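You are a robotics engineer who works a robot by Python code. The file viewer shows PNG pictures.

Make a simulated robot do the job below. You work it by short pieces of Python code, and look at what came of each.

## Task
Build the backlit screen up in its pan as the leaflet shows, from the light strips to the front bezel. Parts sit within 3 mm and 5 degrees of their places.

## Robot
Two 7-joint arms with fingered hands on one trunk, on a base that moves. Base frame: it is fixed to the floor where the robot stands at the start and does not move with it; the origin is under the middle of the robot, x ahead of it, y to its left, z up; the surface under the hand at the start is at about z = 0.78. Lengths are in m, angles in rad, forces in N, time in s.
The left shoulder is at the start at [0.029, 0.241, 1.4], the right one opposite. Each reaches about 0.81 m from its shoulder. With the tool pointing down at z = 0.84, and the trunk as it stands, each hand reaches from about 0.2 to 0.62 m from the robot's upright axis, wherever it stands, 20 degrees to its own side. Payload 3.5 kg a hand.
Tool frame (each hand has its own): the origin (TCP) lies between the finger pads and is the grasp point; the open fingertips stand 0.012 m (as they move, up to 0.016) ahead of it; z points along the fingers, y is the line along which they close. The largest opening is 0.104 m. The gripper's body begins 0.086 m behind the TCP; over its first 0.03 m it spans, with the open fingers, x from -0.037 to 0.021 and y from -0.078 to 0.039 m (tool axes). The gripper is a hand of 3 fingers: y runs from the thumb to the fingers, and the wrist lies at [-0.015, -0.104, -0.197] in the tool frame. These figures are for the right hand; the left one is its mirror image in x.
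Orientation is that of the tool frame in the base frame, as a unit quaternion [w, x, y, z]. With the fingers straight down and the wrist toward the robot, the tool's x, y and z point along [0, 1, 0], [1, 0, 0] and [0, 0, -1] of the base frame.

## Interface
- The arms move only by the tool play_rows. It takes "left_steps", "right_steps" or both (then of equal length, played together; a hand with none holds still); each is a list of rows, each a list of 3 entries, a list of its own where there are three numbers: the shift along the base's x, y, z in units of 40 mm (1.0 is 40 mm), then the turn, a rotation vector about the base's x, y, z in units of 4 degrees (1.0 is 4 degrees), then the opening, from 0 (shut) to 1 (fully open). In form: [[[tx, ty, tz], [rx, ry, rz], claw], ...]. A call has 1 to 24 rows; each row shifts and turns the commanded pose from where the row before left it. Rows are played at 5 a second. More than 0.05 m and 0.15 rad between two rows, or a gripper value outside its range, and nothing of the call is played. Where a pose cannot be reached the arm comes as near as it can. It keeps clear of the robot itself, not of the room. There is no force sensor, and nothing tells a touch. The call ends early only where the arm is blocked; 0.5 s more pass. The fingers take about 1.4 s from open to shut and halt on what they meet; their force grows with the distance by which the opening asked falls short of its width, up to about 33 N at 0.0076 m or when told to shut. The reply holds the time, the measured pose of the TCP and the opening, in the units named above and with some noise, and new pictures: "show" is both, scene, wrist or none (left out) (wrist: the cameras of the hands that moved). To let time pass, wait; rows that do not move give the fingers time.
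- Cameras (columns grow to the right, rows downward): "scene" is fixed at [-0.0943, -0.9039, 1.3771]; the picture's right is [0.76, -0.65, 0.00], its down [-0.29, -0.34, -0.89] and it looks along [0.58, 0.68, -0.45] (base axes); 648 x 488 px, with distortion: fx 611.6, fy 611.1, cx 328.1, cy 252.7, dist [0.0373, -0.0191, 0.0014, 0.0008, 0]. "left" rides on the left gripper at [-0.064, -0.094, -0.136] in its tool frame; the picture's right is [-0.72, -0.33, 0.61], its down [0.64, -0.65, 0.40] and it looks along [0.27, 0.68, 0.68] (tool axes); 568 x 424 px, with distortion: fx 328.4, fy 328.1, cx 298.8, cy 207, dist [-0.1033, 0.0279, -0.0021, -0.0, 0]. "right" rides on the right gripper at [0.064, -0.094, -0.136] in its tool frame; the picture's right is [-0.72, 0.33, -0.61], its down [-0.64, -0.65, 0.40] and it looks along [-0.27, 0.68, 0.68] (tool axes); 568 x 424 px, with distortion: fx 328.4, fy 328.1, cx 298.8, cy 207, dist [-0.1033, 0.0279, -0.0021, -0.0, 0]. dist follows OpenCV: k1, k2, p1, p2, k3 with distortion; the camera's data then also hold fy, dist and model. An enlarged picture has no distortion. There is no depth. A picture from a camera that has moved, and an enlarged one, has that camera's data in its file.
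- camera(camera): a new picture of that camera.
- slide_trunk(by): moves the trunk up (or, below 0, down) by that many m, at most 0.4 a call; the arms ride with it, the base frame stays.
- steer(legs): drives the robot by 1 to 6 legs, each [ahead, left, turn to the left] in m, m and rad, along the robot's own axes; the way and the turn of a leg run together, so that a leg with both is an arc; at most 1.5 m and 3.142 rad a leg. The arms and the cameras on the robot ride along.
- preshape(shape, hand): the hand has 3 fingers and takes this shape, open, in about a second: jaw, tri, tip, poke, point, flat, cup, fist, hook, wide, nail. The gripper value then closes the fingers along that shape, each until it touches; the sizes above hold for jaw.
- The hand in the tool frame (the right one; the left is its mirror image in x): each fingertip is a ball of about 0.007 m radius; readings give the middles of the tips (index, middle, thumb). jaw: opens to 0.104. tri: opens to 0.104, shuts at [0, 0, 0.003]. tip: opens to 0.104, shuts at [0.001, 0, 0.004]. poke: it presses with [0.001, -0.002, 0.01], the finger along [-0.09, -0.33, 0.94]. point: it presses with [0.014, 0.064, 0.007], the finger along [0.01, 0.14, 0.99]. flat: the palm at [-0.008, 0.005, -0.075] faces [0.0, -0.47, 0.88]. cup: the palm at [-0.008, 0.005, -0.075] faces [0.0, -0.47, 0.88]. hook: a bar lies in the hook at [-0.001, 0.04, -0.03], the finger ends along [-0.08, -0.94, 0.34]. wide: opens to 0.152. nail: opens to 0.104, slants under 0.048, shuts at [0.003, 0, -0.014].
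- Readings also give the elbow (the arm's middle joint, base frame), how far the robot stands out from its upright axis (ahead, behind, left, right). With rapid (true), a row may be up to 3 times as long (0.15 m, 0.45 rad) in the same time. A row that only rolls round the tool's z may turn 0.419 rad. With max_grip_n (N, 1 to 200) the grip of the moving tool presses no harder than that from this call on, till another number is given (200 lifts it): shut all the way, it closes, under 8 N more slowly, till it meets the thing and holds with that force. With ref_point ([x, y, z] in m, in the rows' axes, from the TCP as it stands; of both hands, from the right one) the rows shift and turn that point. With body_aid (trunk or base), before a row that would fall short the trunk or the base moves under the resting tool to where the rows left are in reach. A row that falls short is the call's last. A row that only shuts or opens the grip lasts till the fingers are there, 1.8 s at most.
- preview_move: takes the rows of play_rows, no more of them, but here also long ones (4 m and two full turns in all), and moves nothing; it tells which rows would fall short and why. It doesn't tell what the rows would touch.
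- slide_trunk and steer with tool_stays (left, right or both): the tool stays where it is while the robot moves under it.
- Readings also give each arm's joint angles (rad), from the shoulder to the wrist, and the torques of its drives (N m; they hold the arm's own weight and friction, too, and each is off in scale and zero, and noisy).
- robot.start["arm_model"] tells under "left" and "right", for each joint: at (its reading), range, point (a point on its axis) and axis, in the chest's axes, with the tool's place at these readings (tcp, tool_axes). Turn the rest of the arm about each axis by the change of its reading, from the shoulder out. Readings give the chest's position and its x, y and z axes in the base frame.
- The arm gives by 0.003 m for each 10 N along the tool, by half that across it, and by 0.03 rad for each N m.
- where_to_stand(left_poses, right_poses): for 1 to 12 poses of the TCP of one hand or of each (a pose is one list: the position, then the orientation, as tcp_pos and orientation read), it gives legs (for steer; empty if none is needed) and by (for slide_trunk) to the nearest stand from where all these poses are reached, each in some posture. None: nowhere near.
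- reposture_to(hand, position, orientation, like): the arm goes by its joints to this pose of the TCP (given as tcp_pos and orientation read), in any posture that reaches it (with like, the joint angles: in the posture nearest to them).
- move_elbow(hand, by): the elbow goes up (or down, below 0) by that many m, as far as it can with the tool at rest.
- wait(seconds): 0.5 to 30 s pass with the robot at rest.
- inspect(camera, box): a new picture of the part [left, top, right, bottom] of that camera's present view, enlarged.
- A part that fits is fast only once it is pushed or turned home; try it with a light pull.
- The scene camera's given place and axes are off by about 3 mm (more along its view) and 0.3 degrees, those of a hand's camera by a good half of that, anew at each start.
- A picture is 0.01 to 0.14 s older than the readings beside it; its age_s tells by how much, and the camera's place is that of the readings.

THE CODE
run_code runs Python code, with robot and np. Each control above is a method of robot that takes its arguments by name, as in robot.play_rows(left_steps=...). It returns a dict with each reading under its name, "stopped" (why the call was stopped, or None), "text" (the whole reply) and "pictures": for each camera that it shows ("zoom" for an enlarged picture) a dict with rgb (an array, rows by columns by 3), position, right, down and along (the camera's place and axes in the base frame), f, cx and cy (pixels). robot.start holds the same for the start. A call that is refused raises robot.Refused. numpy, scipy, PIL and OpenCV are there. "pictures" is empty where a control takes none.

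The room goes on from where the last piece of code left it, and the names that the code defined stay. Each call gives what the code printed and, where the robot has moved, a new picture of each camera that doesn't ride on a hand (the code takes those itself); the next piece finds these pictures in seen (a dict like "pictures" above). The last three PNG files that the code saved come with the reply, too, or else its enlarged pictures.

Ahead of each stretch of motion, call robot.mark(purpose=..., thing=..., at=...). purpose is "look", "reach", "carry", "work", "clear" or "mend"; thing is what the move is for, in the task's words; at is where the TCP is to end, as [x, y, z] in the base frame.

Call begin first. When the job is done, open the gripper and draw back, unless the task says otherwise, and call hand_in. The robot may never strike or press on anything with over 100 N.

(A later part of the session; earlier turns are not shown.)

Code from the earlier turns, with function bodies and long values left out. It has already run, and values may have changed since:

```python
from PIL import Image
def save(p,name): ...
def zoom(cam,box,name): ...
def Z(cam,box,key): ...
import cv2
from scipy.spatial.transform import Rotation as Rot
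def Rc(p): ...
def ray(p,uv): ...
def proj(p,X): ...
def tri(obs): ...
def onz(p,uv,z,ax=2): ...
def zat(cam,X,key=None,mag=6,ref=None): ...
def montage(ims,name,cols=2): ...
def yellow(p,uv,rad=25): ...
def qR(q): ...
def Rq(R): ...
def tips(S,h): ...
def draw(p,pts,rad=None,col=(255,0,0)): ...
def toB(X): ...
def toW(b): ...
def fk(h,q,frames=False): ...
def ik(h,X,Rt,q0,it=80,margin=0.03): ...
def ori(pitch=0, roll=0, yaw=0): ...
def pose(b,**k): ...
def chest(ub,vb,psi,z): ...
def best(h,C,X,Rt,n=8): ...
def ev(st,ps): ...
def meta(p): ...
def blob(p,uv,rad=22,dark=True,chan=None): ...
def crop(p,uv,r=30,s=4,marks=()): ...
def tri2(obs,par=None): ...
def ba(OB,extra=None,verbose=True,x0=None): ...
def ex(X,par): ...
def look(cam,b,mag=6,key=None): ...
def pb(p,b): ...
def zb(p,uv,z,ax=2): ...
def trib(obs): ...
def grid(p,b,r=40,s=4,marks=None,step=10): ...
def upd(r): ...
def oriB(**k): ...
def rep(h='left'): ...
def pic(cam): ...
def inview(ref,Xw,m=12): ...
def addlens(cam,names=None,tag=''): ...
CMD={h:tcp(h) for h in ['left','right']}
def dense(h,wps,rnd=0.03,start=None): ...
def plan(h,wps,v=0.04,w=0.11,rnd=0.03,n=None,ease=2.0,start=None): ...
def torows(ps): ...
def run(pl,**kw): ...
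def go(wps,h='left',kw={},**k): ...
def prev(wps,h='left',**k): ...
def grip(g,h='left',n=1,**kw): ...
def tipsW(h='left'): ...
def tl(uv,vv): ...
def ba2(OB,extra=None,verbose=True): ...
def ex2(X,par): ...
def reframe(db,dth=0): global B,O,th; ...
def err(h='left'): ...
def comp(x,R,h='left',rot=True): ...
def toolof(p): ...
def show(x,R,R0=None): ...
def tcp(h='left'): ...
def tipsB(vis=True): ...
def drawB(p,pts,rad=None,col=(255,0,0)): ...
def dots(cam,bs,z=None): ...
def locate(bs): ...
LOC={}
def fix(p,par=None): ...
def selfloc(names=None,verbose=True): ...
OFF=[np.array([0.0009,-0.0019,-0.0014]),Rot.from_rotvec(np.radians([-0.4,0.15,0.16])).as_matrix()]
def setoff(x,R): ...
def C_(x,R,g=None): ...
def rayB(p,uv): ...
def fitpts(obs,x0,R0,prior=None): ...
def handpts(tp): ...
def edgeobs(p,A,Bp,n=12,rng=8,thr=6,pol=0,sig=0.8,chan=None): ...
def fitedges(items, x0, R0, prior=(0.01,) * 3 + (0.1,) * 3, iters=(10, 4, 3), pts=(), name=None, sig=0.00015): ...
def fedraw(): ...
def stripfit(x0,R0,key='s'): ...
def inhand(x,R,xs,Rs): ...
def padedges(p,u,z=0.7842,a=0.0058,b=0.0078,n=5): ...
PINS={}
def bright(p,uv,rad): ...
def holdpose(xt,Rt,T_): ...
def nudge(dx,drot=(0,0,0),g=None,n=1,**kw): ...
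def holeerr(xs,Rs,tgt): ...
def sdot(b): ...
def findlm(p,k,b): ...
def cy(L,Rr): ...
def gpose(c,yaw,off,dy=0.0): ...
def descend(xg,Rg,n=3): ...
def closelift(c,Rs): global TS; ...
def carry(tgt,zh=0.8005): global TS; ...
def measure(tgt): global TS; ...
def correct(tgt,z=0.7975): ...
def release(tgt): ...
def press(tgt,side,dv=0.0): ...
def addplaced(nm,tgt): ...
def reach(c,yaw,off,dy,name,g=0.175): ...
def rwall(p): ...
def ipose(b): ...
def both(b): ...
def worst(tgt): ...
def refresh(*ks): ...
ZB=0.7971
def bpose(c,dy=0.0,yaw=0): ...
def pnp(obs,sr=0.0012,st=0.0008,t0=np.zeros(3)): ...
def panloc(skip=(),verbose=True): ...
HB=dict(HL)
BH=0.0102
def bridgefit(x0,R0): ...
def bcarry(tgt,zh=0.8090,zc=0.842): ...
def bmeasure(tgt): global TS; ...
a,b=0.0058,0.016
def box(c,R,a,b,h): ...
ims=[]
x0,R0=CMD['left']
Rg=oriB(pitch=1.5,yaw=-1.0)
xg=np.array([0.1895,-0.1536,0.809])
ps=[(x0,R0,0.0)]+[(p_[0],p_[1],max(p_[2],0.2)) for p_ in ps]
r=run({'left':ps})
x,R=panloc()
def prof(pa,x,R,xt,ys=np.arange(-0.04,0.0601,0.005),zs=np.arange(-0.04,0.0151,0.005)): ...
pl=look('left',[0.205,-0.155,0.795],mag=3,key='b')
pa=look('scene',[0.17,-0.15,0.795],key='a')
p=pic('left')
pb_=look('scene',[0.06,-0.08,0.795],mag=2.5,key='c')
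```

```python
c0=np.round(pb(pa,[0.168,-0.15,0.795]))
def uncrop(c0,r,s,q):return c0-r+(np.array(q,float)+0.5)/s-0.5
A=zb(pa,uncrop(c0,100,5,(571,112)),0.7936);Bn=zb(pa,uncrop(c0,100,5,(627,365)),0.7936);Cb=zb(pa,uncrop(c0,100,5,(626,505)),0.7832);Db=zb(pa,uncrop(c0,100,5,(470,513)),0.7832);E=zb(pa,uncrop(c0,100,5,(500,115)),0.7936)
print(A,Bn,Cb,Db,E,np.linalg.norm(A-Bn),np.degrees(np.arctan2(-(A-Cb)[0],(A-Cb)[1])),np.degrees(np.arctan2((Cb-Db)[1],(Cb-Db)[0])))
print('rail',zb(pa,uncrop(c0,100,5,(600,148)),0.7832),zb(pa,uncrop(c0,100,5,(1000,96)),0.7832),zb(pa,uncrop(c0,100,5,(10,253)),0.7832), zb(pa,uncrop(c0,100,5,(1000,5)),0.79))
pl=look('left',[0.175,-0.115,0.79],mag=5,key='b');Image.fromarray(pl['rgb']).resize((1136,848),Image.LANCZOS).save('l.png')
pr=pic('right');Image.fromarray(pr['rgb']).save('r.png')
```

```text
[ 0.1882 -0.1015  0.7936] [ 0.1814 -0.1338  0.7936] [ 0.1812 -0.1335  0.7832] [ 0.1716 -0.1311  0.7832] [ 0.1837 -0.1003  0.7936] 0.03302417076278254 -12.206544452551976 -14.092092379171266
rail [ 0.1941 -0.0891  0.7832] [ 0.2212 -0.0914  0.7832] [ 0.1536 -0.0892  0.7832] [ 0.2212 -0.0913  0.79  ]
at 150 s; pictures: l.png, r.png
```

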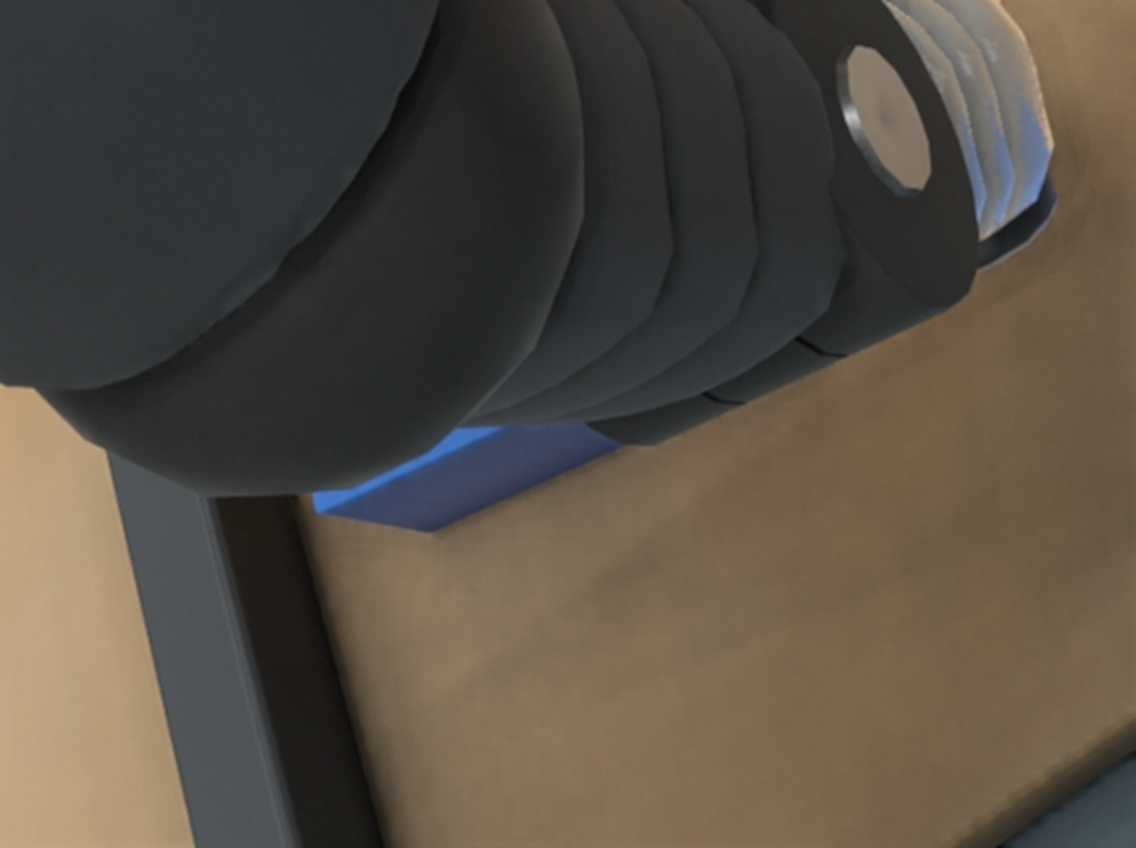

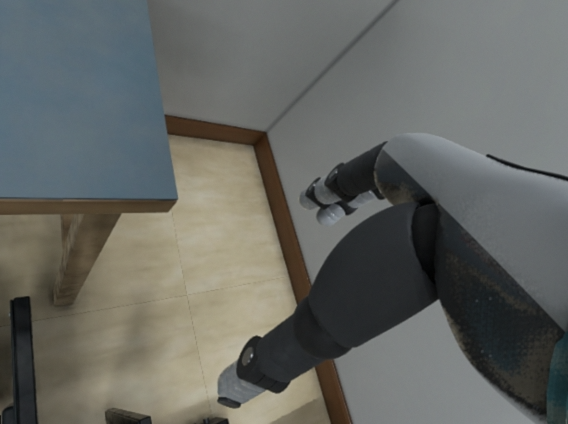

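```python
HB['br1']=np.array([0.1789,-0.1163,0.7936]);yw=-12.2
x,R=LOC['x'],LOC['R'];setoff(x,R)
Rg=oriB(pitch=1.5,yaw=yw);Rz=Rot.from_euler('z',yw,degrees=True).as_matrix()
xg=np.r_[HB['br1'][:2],0.7982]+Rz@[0.0003,-0.0012,0]
robot.mark(purpose='reach',thing='bridge',at=[float(t) for t in toW(xg)])
r=go([C_(np.r_[0.5*(x[:2]+xg[:2]),0.814],oriB(pitch=1.5,yaw=yw/2),0.27),C_(np.r_[xg[:2],0.812],Rg,0.25),C_(xg,Rg,0.25)],v=0.014,w=0.08,rnd=0.006,ease=1.5)
x,R=panloc()
pa=look('scene',HB['br1'],key='a');uv=blob(pa,pb(pa,HB['br1']),24,chan=2);print(None if uv is None else zb(pa,uv,0.7936))
pl=look('left',HB['br1'],mag=3,key='b');montage([pa['rgb'],pl['rgb']],'m1.png')
```

```text
left rows 6 t 151.3 at [ 0.177  -0.1159  0.7985] err mm [ 0.51 -0.34 -0.43] deg [0.09 0.2  0.4 ] w 0.0264 q [-0.19  0.53 -0.    1.64  0.23 -0.76  0.47]
loc ['tp1', 'tp2'] max res 0.09 [ 0.1773 -0.1161  0.7982] [  0.11  -1.41 -11.95] vs cmd [ 0.81 -0.52 -0.77]
[ 0.1789 -0.116   0.7936]
at 151 s; pictures: scene, m1.png
```

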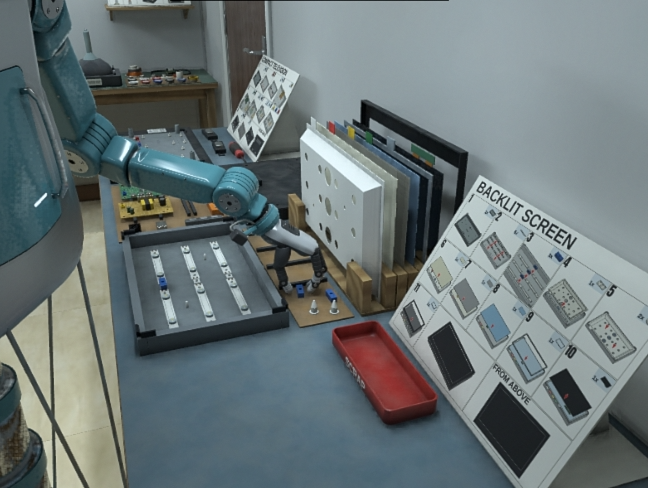

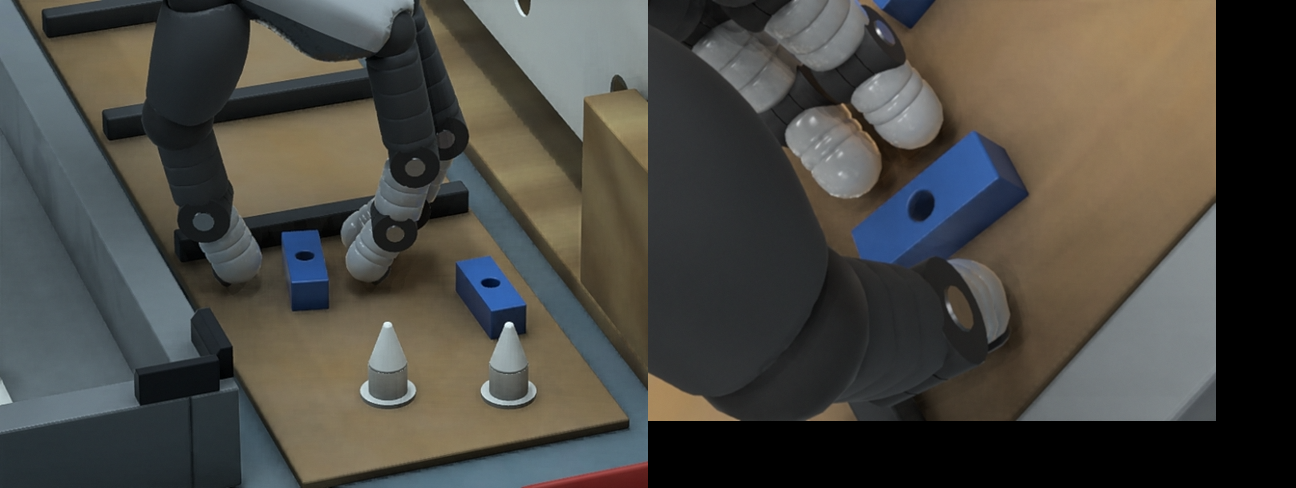

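```python
r=grip(0.0,max_grip_n=2);print(r['left_fingertips'])
x,R=panloc();xs,Rs=bridgefit(np.r_[x[0]-0.0003,-0.1158,0.7936],Rz);TS=inhand(x,R,xs,Rs);montage(fedraw(),'m1.png')
```

```text
left rows 1 t 152.5 at [ 0.1771 -0.1161  0.7989] err mm [ 0.6  -0.52 -0.11] deg [0.06 0.18 0.44] w 0.0074 q [-0.19  0.53 -0.    1.64  0.23 -0.76  0.47]
[[-0.0064, 0.0098, 0.004], [0.0112, 0.0101, 0.0049], [-0.0007, -0.0154, 0.0029]]
loc ['tp1', 'tp2'] max res 0.1 [ 0.1774 -0.1164  0.7985] [  0.09  -1.44 -11.91] vs cmd [ 0.97 -0.75 -0.42]
edges [(0, 5, -0.14), (1, 3, -0.29), (2, 4, 0.12), (3, 4, 0.23), (4, 4, -0.06), (5, 8, 0.06), (7, 3, -0.18), (8, 5, -0.19)] mad 0.14 sd [ 0.14  0.08  0.09  5.94 13.91 10.49]
bridge [ 0.1764 -0.1159  0.7939] [  1.3   -0.62 -11.88] 1
   in hand mm [ 0.2  -1.26  4.59] deg [1.12 0.93 0.01]
at 153 s; pictures: scene, m1.png
```

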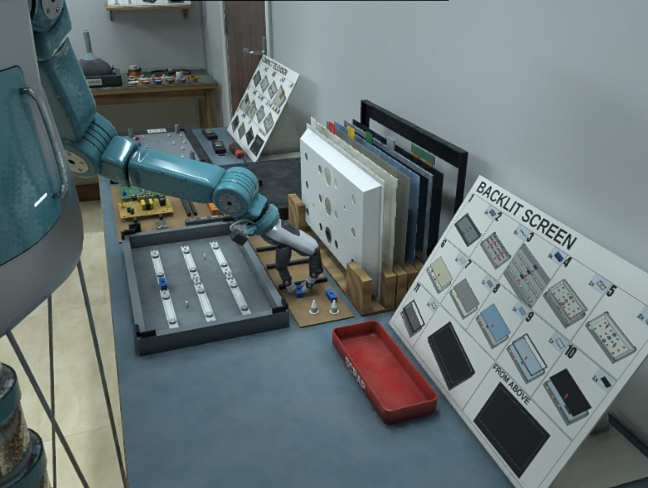

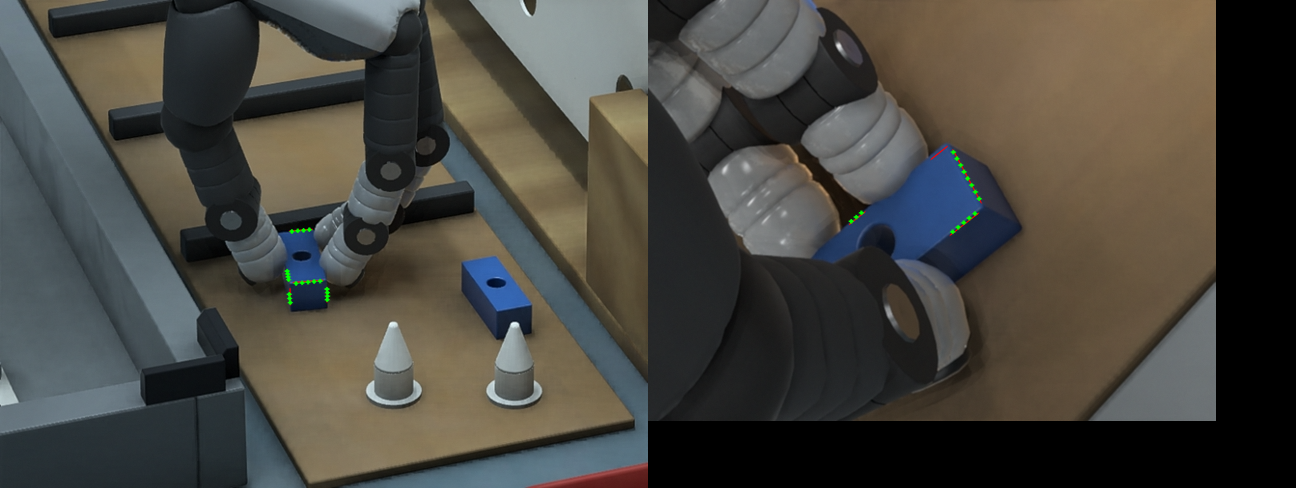

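```python
tgt=np.array([-0.0001,-0.0001,0.7950])
robot.mark(purpose='carry',thing='bridge',at=[float(t) for t in toW([0,0,0.799])])
OFFP=np.array([0.0012,-0.0012,-0.0011])
bcarry(tgt);bmeasure(tgt)
```

```text
left rows 12 t 155.3 at [ 0.0021 -0.001   0.8102] err mm [ 2.19 -1.96  0.14] deg [0.06 0.24 0.09] w 0.0074 q [-0.89  0.34  0.33  2.    0.14 -0.55  0.6 ]
loc 9 max res 0.24 [ 0.0015 -0.0002  0.8099] [-1.17 -0.86 -0.41] vs cmd [ 1.59 -1.22 -0.16]
edges [(0, 5, -0.11), (1, 4, -0.17), (2, 4, 0.07), (3, 4, 0.02), (4, 4, -0.04), (5, 8, 0.02), (6, 3, -0.22), (7, 3, -0.05), (8, 5, -0.02)] mad 0.05 sd [ 0.08  0.07  0.07  3.98 10.06  6.06]
bridge [0.0004 0.     0.8051] [ 1.36 -1.75 -0.24] 1
   in hand mm [ 0.33 -1.13  4.83] deg [ 2.53 -0.88  0.14]
bottom hole err mm [ 0.82  0.35 10.59]
at 155 s; pictures: scene, m1.png
```

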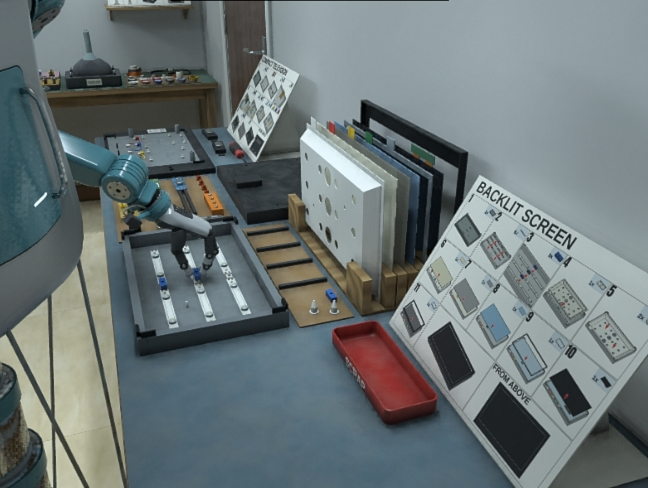

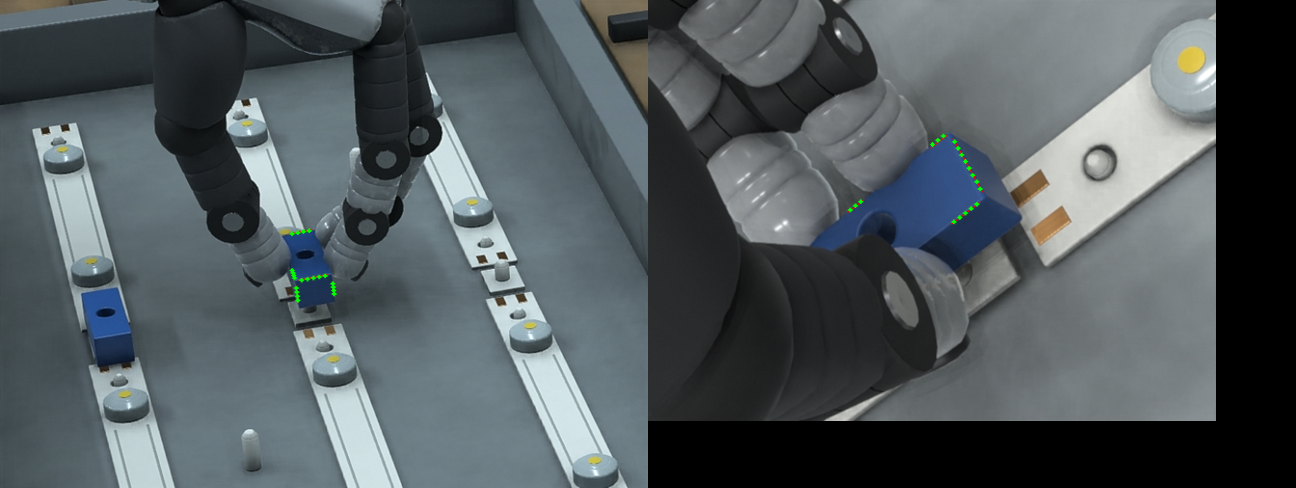

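```python
def bz(u):
    pa=look('scene',[u,0,0.795],key='a');uv=blob(pa,pb(pa,[u,0,0.7955]),24,chan=2)
    if uv is not None:print('hole at v=0:',zb(pa,uv,-0.0001,ax=1))
    return pa
bz(-0.065)
x0,R0=CMD['left']
go([(x0+[-0.0006,-0.0003,-0.002],R0),(x0+[-0.0006,-0.0003,-0.0100],R0)],n=3,ease=1,rnd=0.001)
bmeasure(tgt)
```

```text
hole at v=0: [-0.0654 -0.0001  0.7956]
left rows 3 t 156.2 at [ 0.0017 -0.0003  0.7996] err mm [ 2.47 -1.03 -0.51] deg [0.1  0.23 0.15] w 0.0075 q [-0.87  0.33  0.31  1.96  0.13 -0.53  0.6 ]
loc 9 max res 0.23 [ 0.0011 -0.0003  0.8004] [-1.14 -0.88 -0.37] vs cmd [ 1.83 -0.96  0.34]
edges [(0, 5, -0.11), (1, 2, -0.64), (2, 4, 0.01), (3, 4, 0.08), (4, 4, -0.03), (5, 8, 0.04), (6, 3, -0.17), (7, 3, -0.08), (8, 5, -0.05)] mad 0.06 sd [ 0.1   0.07  0.08  4.55 10.55  7.4 ]
bridge [-0.0001 -0.0001  0.7966] [ 0.92 -0.34  0.38] 1
   in hand mm [ 0.19 -1.31  3.83] deg [2.07 0.54 0.74]
bottom hole err mm [0.02 0.12 2.08]
at 156 s; pictures: scene, m1.png
```

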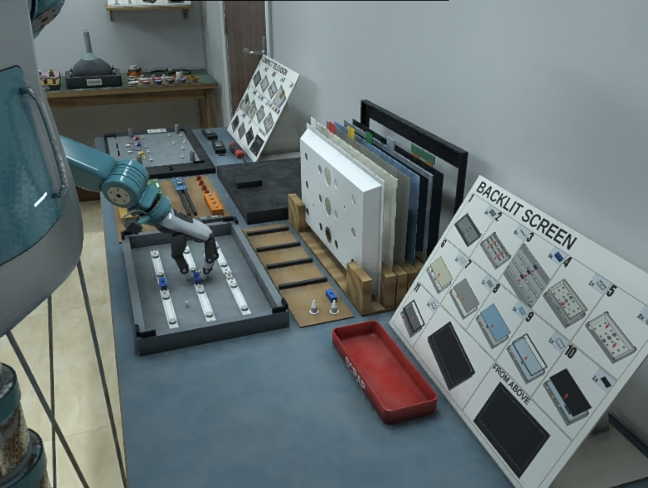

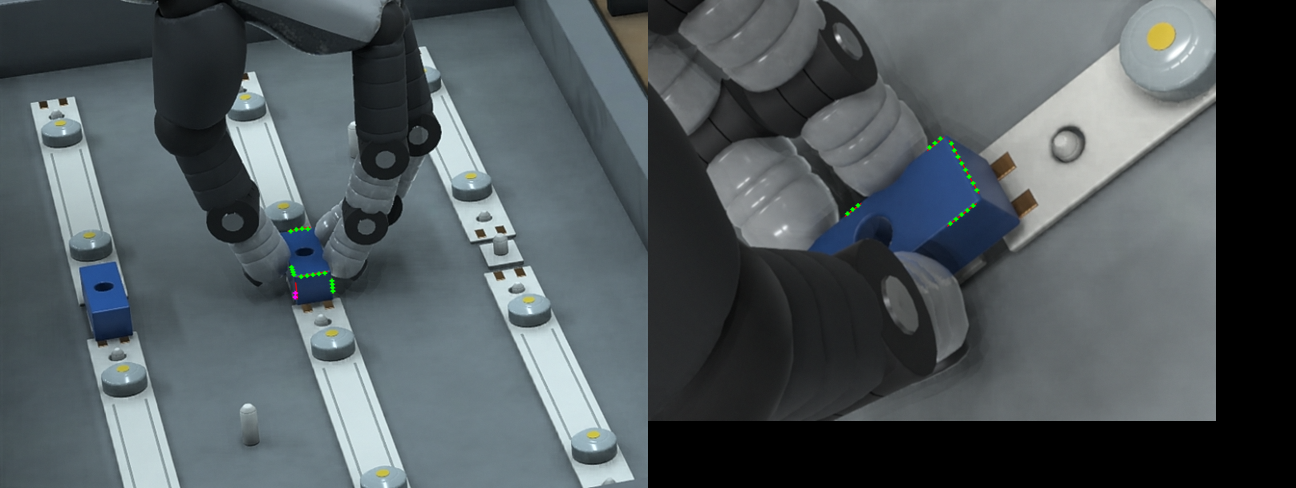

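```python
def bhome(u,dz=0.0062):
    robot.mark(purpose='work',thing='bridge',at=[float(t) for t in toW([u,0,0.798])])
    x0,R0=CMD['left']
    r=run({'left':[(x0,R0,0.0),(x0+[0,0,-0.0005],R0,0.0),(x0+[0,0,-0.0035],R0,0.0),(x0+[0,0,-dz],R0,0.0)]},max_grip_n=14)
    panloc(skip=[k for k in PINS if isinstance(k,tuple)]);p1=bz(u)
    x0,R0=CMD['left']
    r=run({'left':[(x0,R0,0.0),(x0+[0,0,0.004],R0,0.0),(x0+[0,0,0.008],R0,0.0)]},max_grip_n=2)
    panloc(skip=[k for k in PINS if isinstance(k,tuple)]);p2=bz(u)
    montage([crop(p_,pb(p_,[u,-0.003,0.79]),70,4) for p_ in(p1,p2)],'m1.png')
bhome(0.0)
```

```text
left rows 3 t 157.1 at [0.0011 0.0002 0.7972] err mm [ 1.86 -0.45  3.28] deg [ 0.1  -0.05  0.14] w 0.008 q [-0.86  0.33  0.31  1.95  0.12 -0.52  0.59]
loc 9 max res 0.22 [ 0.0011 -0.0004  0.7972] [-1.13 -1.15 -0.44] vs cmd [ 1.82 -1.14  3.3 ]
hole at v=0: [-0.0006 -0.0001  0.7954]
left rows 2 t 157.9 at [0.0001 0.0003 0.7996] err mm [ 0.78 -0.39 -2.27] deg [0.12 0.35 0.22] w 0.0065 q [-0.87  0.33  0.32  1.96  0.13 -0.53  0.59]
loc 9 max res 0.22 [ 0.0008 -0.0001  0.7999] [-1.12 -0.78 -0.36] vs cmd [ 1.53 -0.79 -2.03]
at 158 s; pictures: scene, m1.png
```

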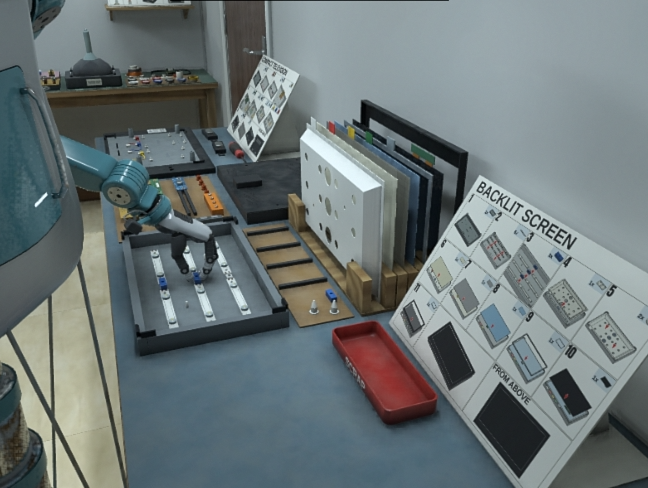

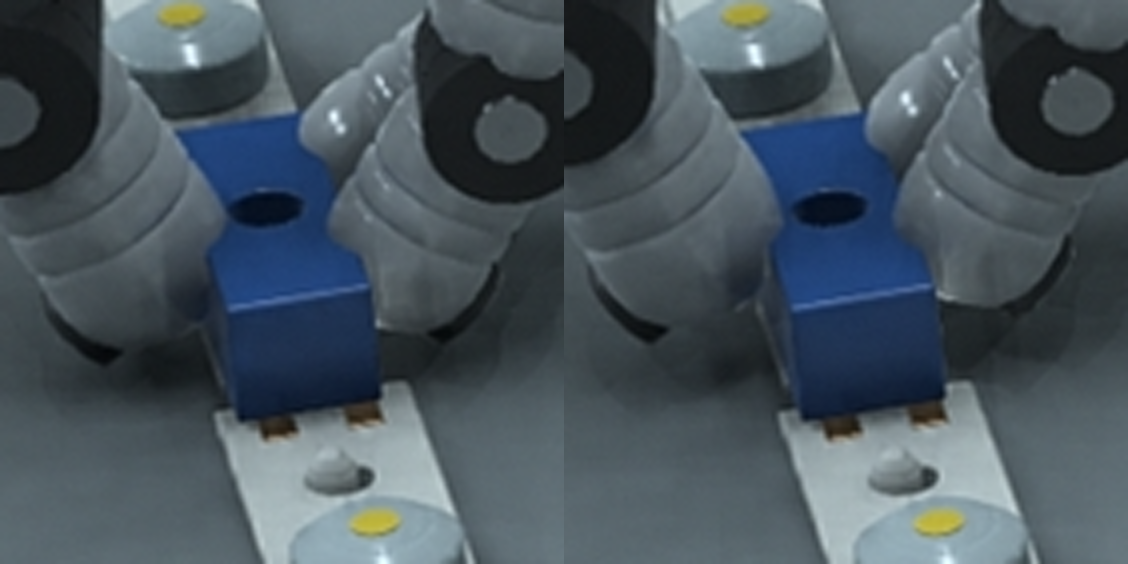

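```python
PINS.pop((0,0),None)
x0,R0=CMD['left'];Rg=oriB(pitch=0.7,yaw=0);xg=np.array([0.1965,-0.1542,0.812])
robot.mark(purpose='reach',thing='bridge',at=[float(t) for t in toW([xg[0],xg[1],0.7987])])
OFF[0]=np.array([0.0022,-0.0018,-0.0008]);OFF[1]=Rot.from_rotvec(np.radians([-0.1,0.1,0.2])).as_matrix()
ps=plan('left',[(x0+[0,0,0.040],R0,0.35),C_([xg[0]-0.008,xg[1],0.842],Rg,0.77),C_(xg,Rg,0.77)],v=0.03,rnd=0.016,start=(x0+[0,0,-0.001],R0))
ps=[(x0,R0,0.0)]+[(p_[0],p_[1],max(p_[2],0.2)) for p_ in ps]
r=run({'left':ps})
x,R=panloc()
pa=look('scene',[0.215,-0.155,0.81],mag=5,key='a')
Image.fromarray(prof(pa,x,R,-0.006,ys=np.arange(-0.07,0.0801,0.005))).save('m1.png');print(r['left_fingertips'])
pa=look('scene',HB['br2'],key='a');uv=blob(pa,pb(pa,HB['br2']),24,chan=2);print(None if uv is None else zb(pa,uv,0.7936))
pl=look('left',[0.235,-0.155,0.81],mag=2,key='b');Image.fromarray(pl['rgb']).resize((1136,848),Image.LANCZOS).save('l.png')
```

```text
left rows 14 t 161.1 at [ 0.1984 -0.153   0.8118] err mm [ 4.11 -0.61 -1.03] deg [-0.12  0.02  0.23] w 0.083 q [-0.05  0.34  0.03  1.63 -0.01 -0.97  0.6 ]
loc ['tp1', 'tp2'] max res 0.1 [ 0.1976 -0.1535  0.8109] [-0.04 -0.77  0.04] vs cmd [ 3.33 -1.12 -1.88]
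[[-0.0061, 0.0466, 0.0049], [0.0106, 0.0467, 0.0041], [-0.0005, -0.0485, 0.0032]]
[ 0.2288 -0.1525  0.7936]
at 161 s; pictures: scene, m1.png, l.png
```

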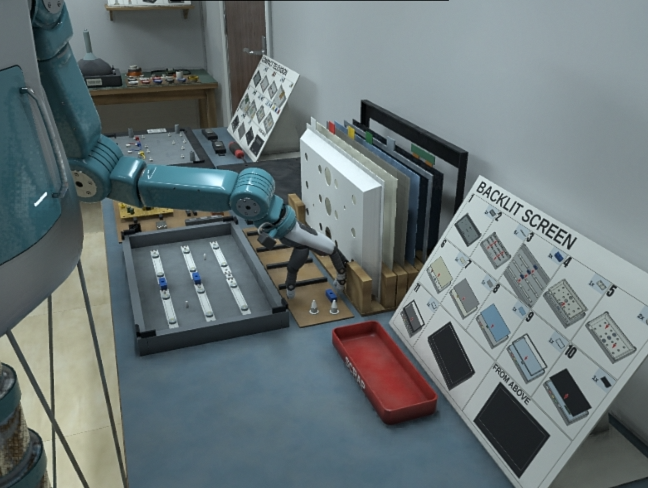

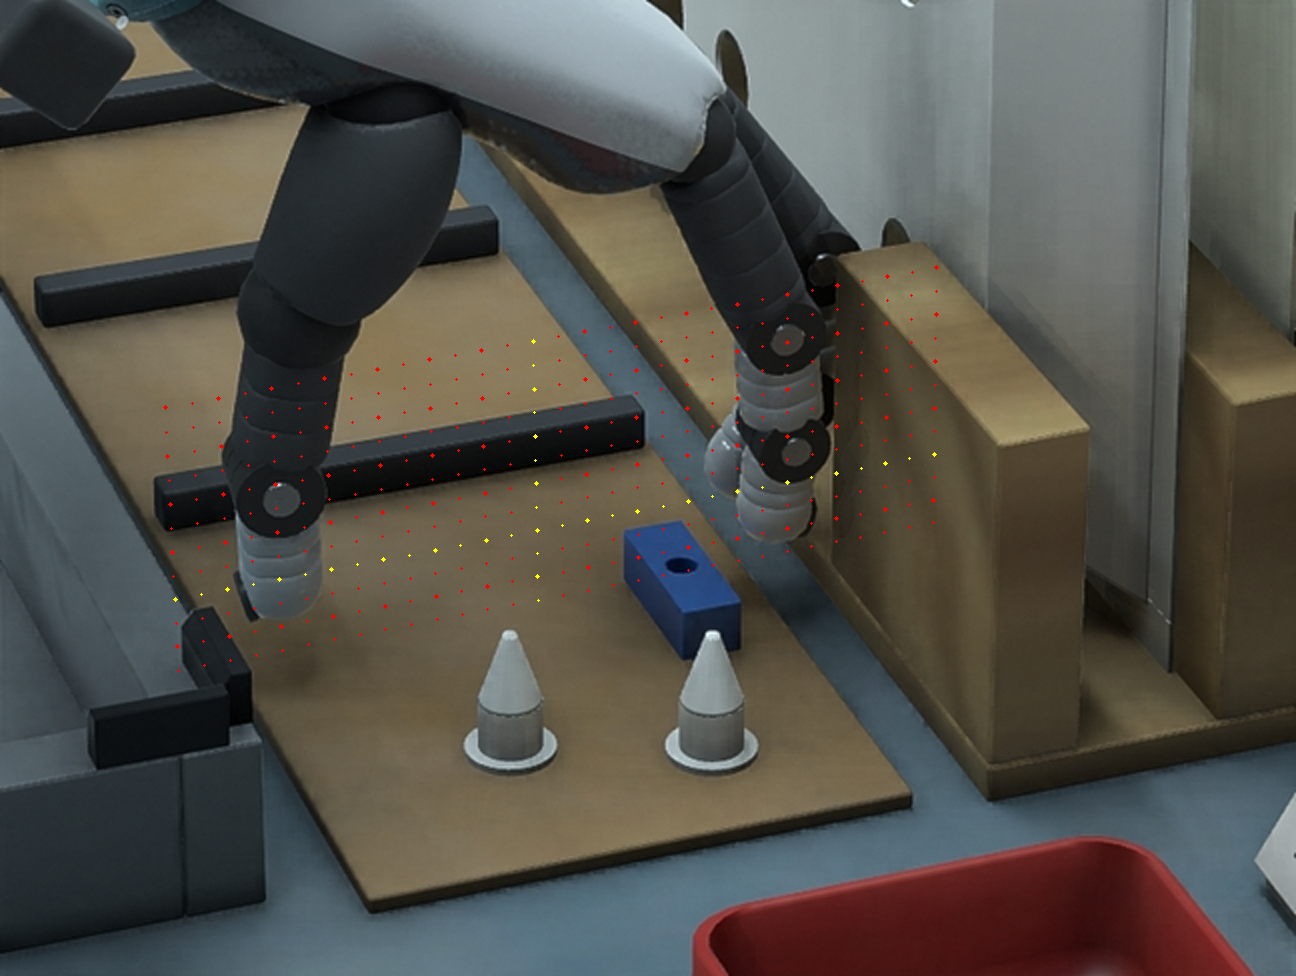

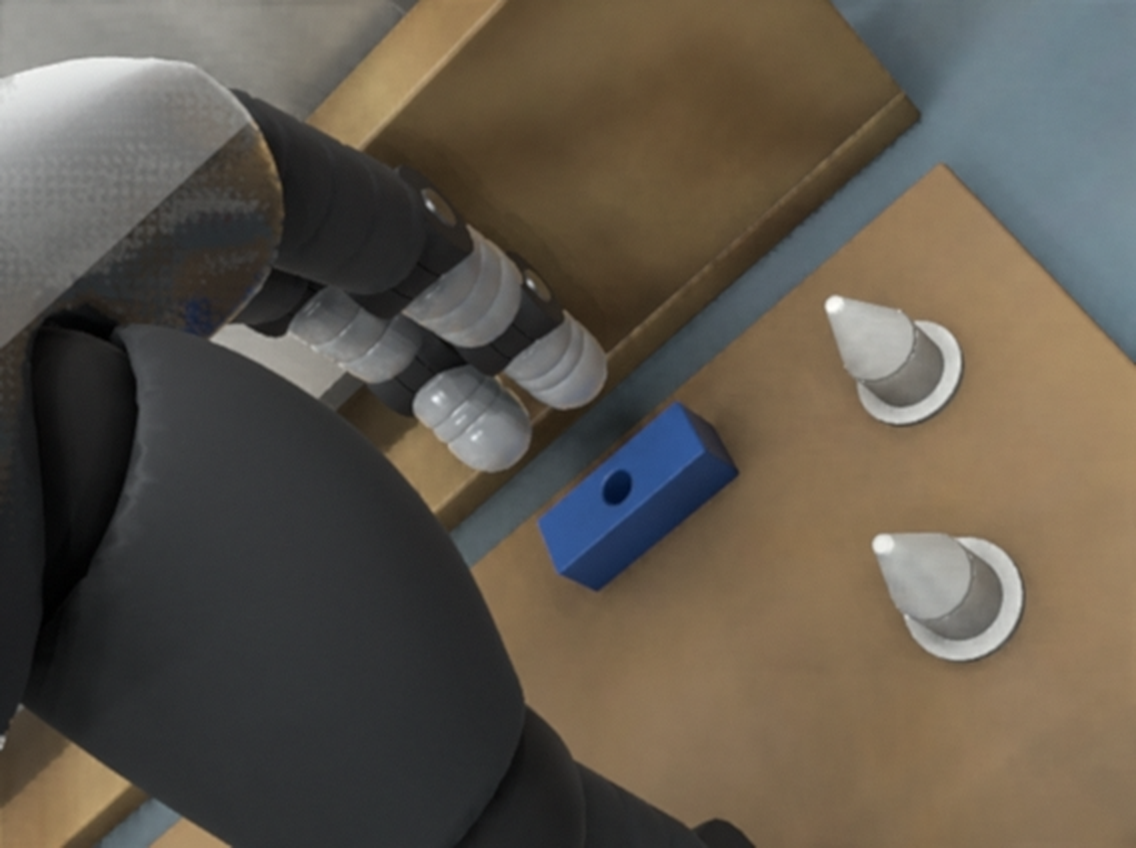

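```python
x0,R0=CMD['left']
go([(x0+[-0.0005,0.0,-0.0125],R0)],n=3,ease=1)
x,R=panloc()
if x[2]>0.7975:
    r=grip(0.0,max_grip_n=2);print(r['left_fingertips'])
x,R=panloc();pa=look('scene',[0.205,-0.1525,0.7936],key='a');pl=look('left',[0.2,-0.1525,0.7936],mag=3,key='b');montage([pa['rgb'],pl['rgb']],'m1.png')
```

```text
left rows 3 t 161.9 at [ 0.1957 -0.1531  0.7981] err mm [ 1.91 -0.72 -2.23] deg [-0.12 -0.04  0.24] w 0.083 q [-0.05  0.33  0.03  1.59 -0.03 -0.92  0.6 ]
loc ['tp1', 'tp2'] max res 0.09 [ 0.1966 -0.153   0.7985] [-0.03 -0.85  0.05] vs cmd [ 2.8  -0.58 -1.77]
left rows 1 t 165.2 at [ 0.1957 -0.1531  0.7985] err mm [ 1.91 -0.75 -1.85] deg [-0.14 -0.04  0.25] w 0.0059 q [-0.05  0.33  0.03  1.59 -0.03 -0.92  0.6 ]
[[-0.0061, 0.009, 0.003], [0.0112, 0.0036, 0.0045], [-0.0006, -0.0152, 0.0029]]
loc ['tp1', 'tp2'] max res 1.24 [ 0.1983 -0.1526  0.7979] [-0.03 -0.83  0.01] vs cmd [ 4.45 -0.2  -2.39]
at 165 s; pictures: scene, m1.png
```

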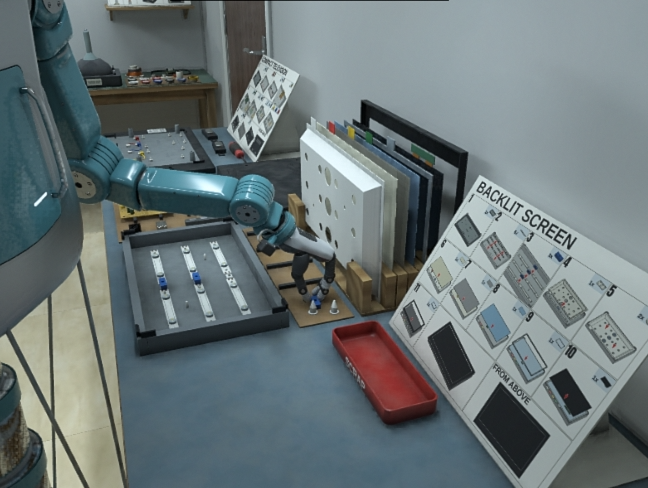

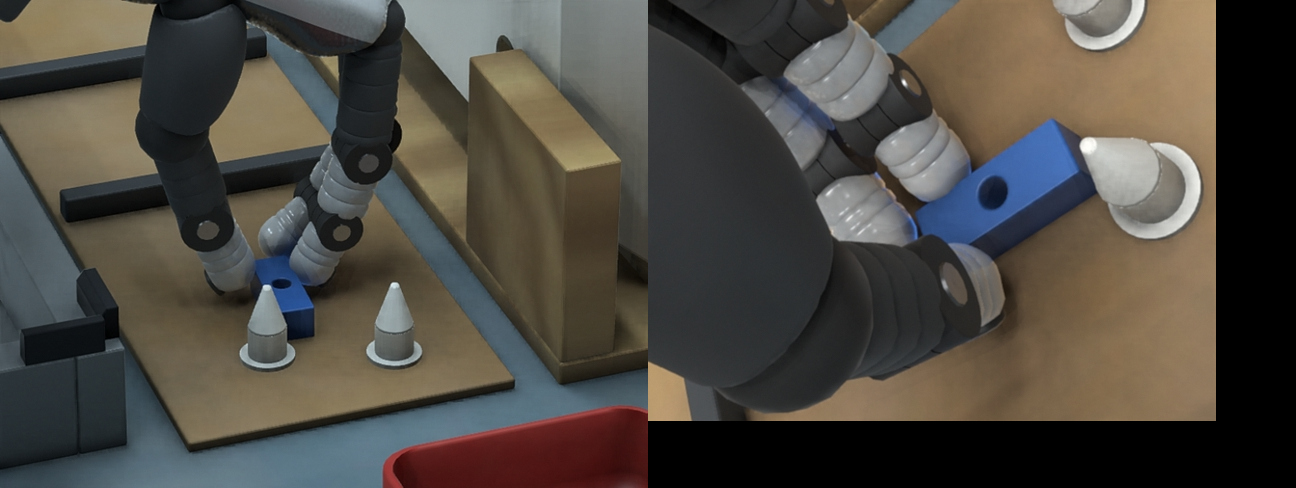

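```python
for k in('tp1','tp2'):
    pa=look('scene',PINS[k]);uv=findlm(pa,k,PINS[k]);print(k,PINS[k],zb(pa,uv,0.8076));
    if k=='tp1':tp1n=zb(pa,uv,0.8076)
x,R=panloc(skip=['tp1'])
pa=look('scene',[0.195,-0.165,0.7936],key='a');pl=look('left',[0.195,-0.165,0.7936],mag=4,key='b')
ua=blob(pa,pb(pa,[0.1945,-0.163,0.7936]),24,chan=2);ul=blob(pl,pb(pl,[0.1945,-0.163,0.7936]),40,chan=2);print(ua,ul)
if ua is not None:print(zb(pa,ua,0.7936))
if ul is not None:print(zb(pl,ul,0.7936))
montage([grid(pa,[0.195,-0.165,0.79],80,4),pl['rgb']],'m1.png')
```

```text
tp1 [ 0.1825 -0.188   0.8076] [ 0.1797 -0.1894  0.8076]
tp2 [ 0.2169 -0.2004  0.8076] [ 0.2165 -0.201   0.8076]
loc ['tp2'] max res 0.01 [ 0.1964 -0.153   0.7991] [-0.05 -0.85  0.04] vs cmd [ 2.63 -0.57 -1.21]
[297.3353 258.4277] [284.734  215.0579]
[ 0.1924 -0.1659  0.7936]
[ 0.1936 -0.1656  0.7936]
at 165 s; pictures: m1.png
```

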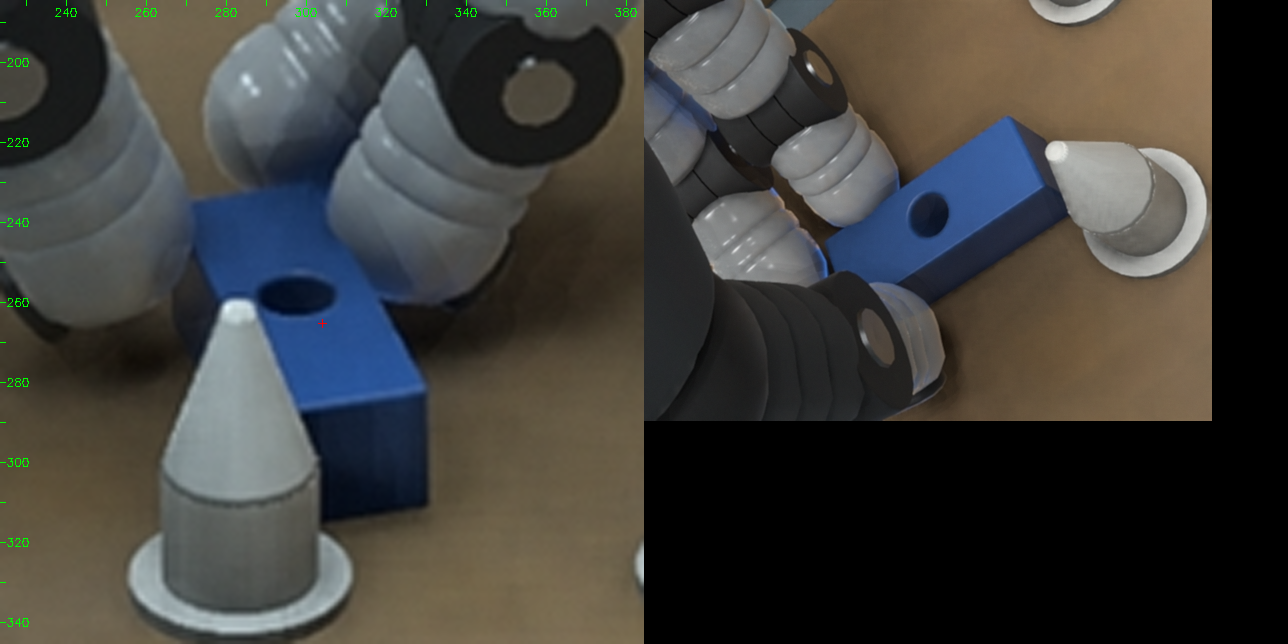

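```python
PINS['tp1']=np.array([0.1800,-0.1890,0.8076]);HB['br2']=np.array([0.1928,-0.1657,0.7936]);yw=-4
setoff(np.array([0.1965,-0.153,0.7986]),LOC['R'])
Rg=oriB(pitch=1.5,yaw=yw);Rz=Rot.from_euler('z',yw,degrees=True).as_matrix()
xg=np.r_[HB['br2'][:2],0.7983]+Rz@[0.0005,-0.0015,0]
robot.mark(purpose='mend',thing='bridge',at=[float(t) for t in toW(xg)])
x0,R0=CMD['left'];e=C_(xg,Rg,0.21)
run({'left':[(x0,R0,0.0),(x0,R0,0.21)]+plan('left',[e],n=3,ease=1)[1:] if False else [(x0,R0,0.0),(x0,R0,0.21)]+[(p_[0],p_[1],0.21) for p_ in plan('left',[e],n=3,ease=1)[1:]]})
x,R=panloc()
pa=look('scene',HB['br2'],key='a');uv=blob(pa,pb(pa,HB['br2']),24,chan=2);print(None if uv is None else zb(pa,uv,0.7936))
pl=look('left',HB['br2'],mag=3,key='b');montage([pa['rgb'],pl['rgb']],'m1.png')
```

```text
left rows 4 t 167.3 at [ 0.1922 -0.167   0.7998] err mm [ 1.72 -0.41 -0.17] deg [0.01 0.03 0.26] w 0.0217 q [-0.05  0.33 -0.01  1.6  -0.01 -0.9   0.57]
loc ['tp1', 'tp2'] max res 0.23 [ 0.1928 -0.1683  0.7989] [ 0.08 -1.42 -3.95] vs cmd [ 2.26 -1.7  -1.08]
[ 0.1933 -0.1656  0.7936]
at 167 s; pictures: scene, m1.png
```

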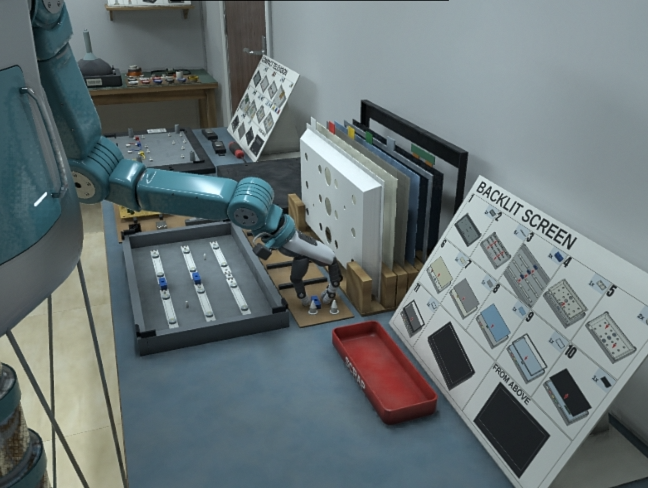

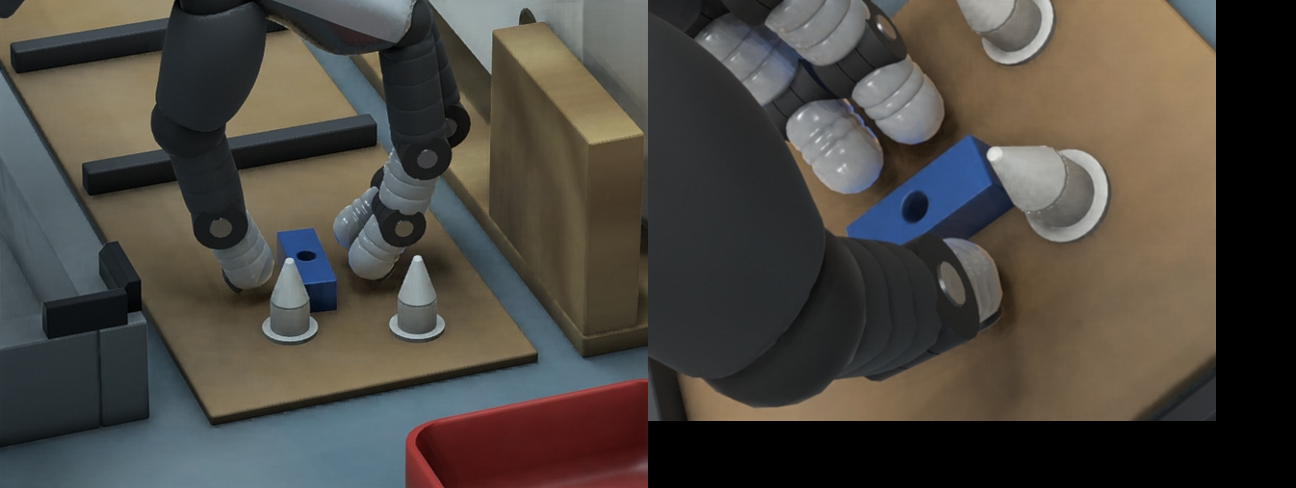

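```python
r=grip(0.0,max_grip_n=2);print(r['left_fingertips'])
x,R=panloc();xs,Rs=bridgefit(np.r_[x[0]-0.0005,-0.1656,0.7936],Rz);TS=inhand(x,R,xs,Rs);montage(fedraw(),'m1.png')
```

```text
left rows 1 t 168.4 at [ 0.1922 -0.1666  0.8   ] err mm [ 1.69  0.02 -0.04] deg [0.   0.06 0.27] w 0.0061 q [-0.05  0.34 -0.    1.6  -0.01 -0.9   0.57]
[[-0.0054, 0.0089, 0.005], [0.0113, 0.0119, 0.0038], [0.0004, -0.0135, 0.0037]]
loc ['tp1', 'tp2'] max res 0.17 [ 0.1929 -0.1678  0.7988] [ 0.07 -1.38 -3.96] vs cmd [ 2.37 -1.2  -1.23]
edges [(0, 5, -0.15), (1, 3, 0.21), (2, 4, -0.19), (3, 1, -0.15), (4, 4, -0.04), (5, 8, 0.0), (6, 3, -0.2), (7, 3, -0.07), (8, 5, 0.04)] mad 0.08 sd [ 0.13  0.09  0.1   5.1  11.03  7.57]
bridge [ 0.1926 -0.1659  0.7937] [ 0.95  0.15 -8.89] 1
   in hand mm [ 1.91 -0.49  5.05] deg [ 0.76  1.56 -4.94]
at 168 s; pictures: scene, m1.png
```

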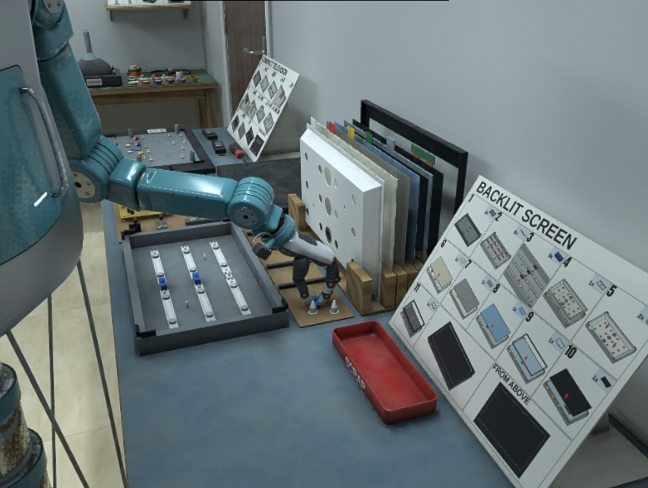

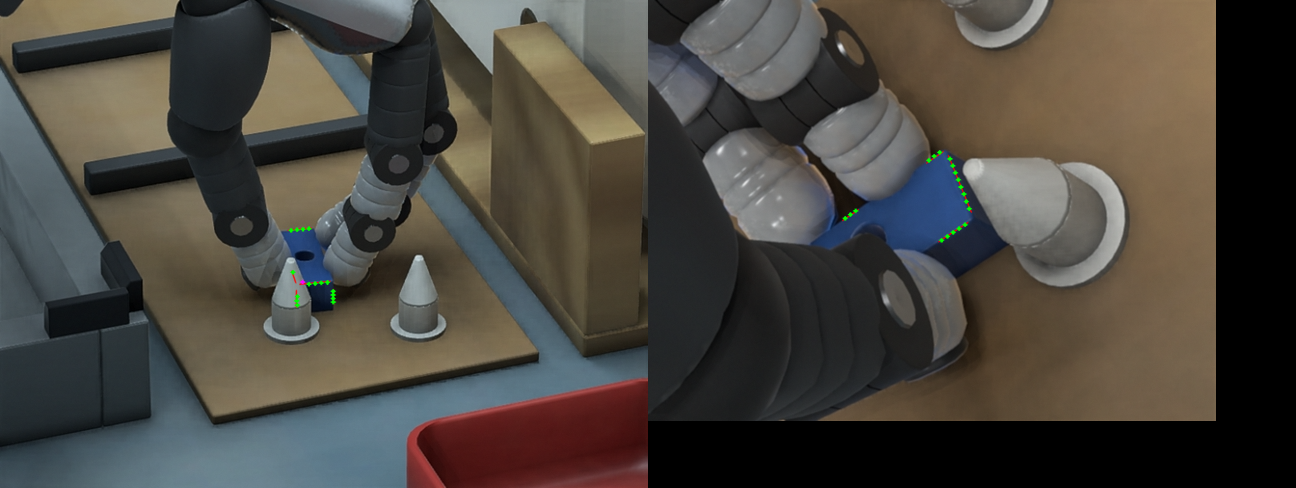

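```python
tgt=np.array([0.0649,-0.0001,0.7955])
robot.mark(purpose='carry',thing='bridge',at=[float(t) for t in toW([0.065,0,0.799])])
OFFP=np.array([0.0019,-0.0011,-0.0005])
bcarry(tgt,zh=0.8095);bmeasure(tgt)
```

```text
left rows 12 t 171.3 at [ 0.0654 -0.0032  0.8068] err mm [ 1.86 -2.43 -3.25] deg [-0.23  0.08  0.33] w 0.0074 q [-0.68  0.36  0.34  1.91  0.14 -0.69  0.62]
loc 5 max res 0.1 [ 0.0653 -0.0021  0.8078] [-0.97 -1.53  4.99] vs cmd [ 1.82 -1.31 -2.22]
edges [(0, 5, -0.06), (1, 4, -0.18), (2, 4, 0.13), (3, 4, 0.13), (4, 4, -0.04), (5, 8, 0.02), (7, 3, -0.04), (8, 5, -0.1)] mad 0.1 sd [ 0.1   0.08  0.09  4.32 11.9   7.08]
bridge [ 0.0655 -0.0001  0.802 ] [ 0.42 -3.13 -1.1 ] 0
   in hand mm [2.06 0.2  5.79] deg [ 1.24 -1.6  -6.12]
bottom hole err mm [1.17 0.03 7.48]
at 171 s; pictures: scene, m1.png
```

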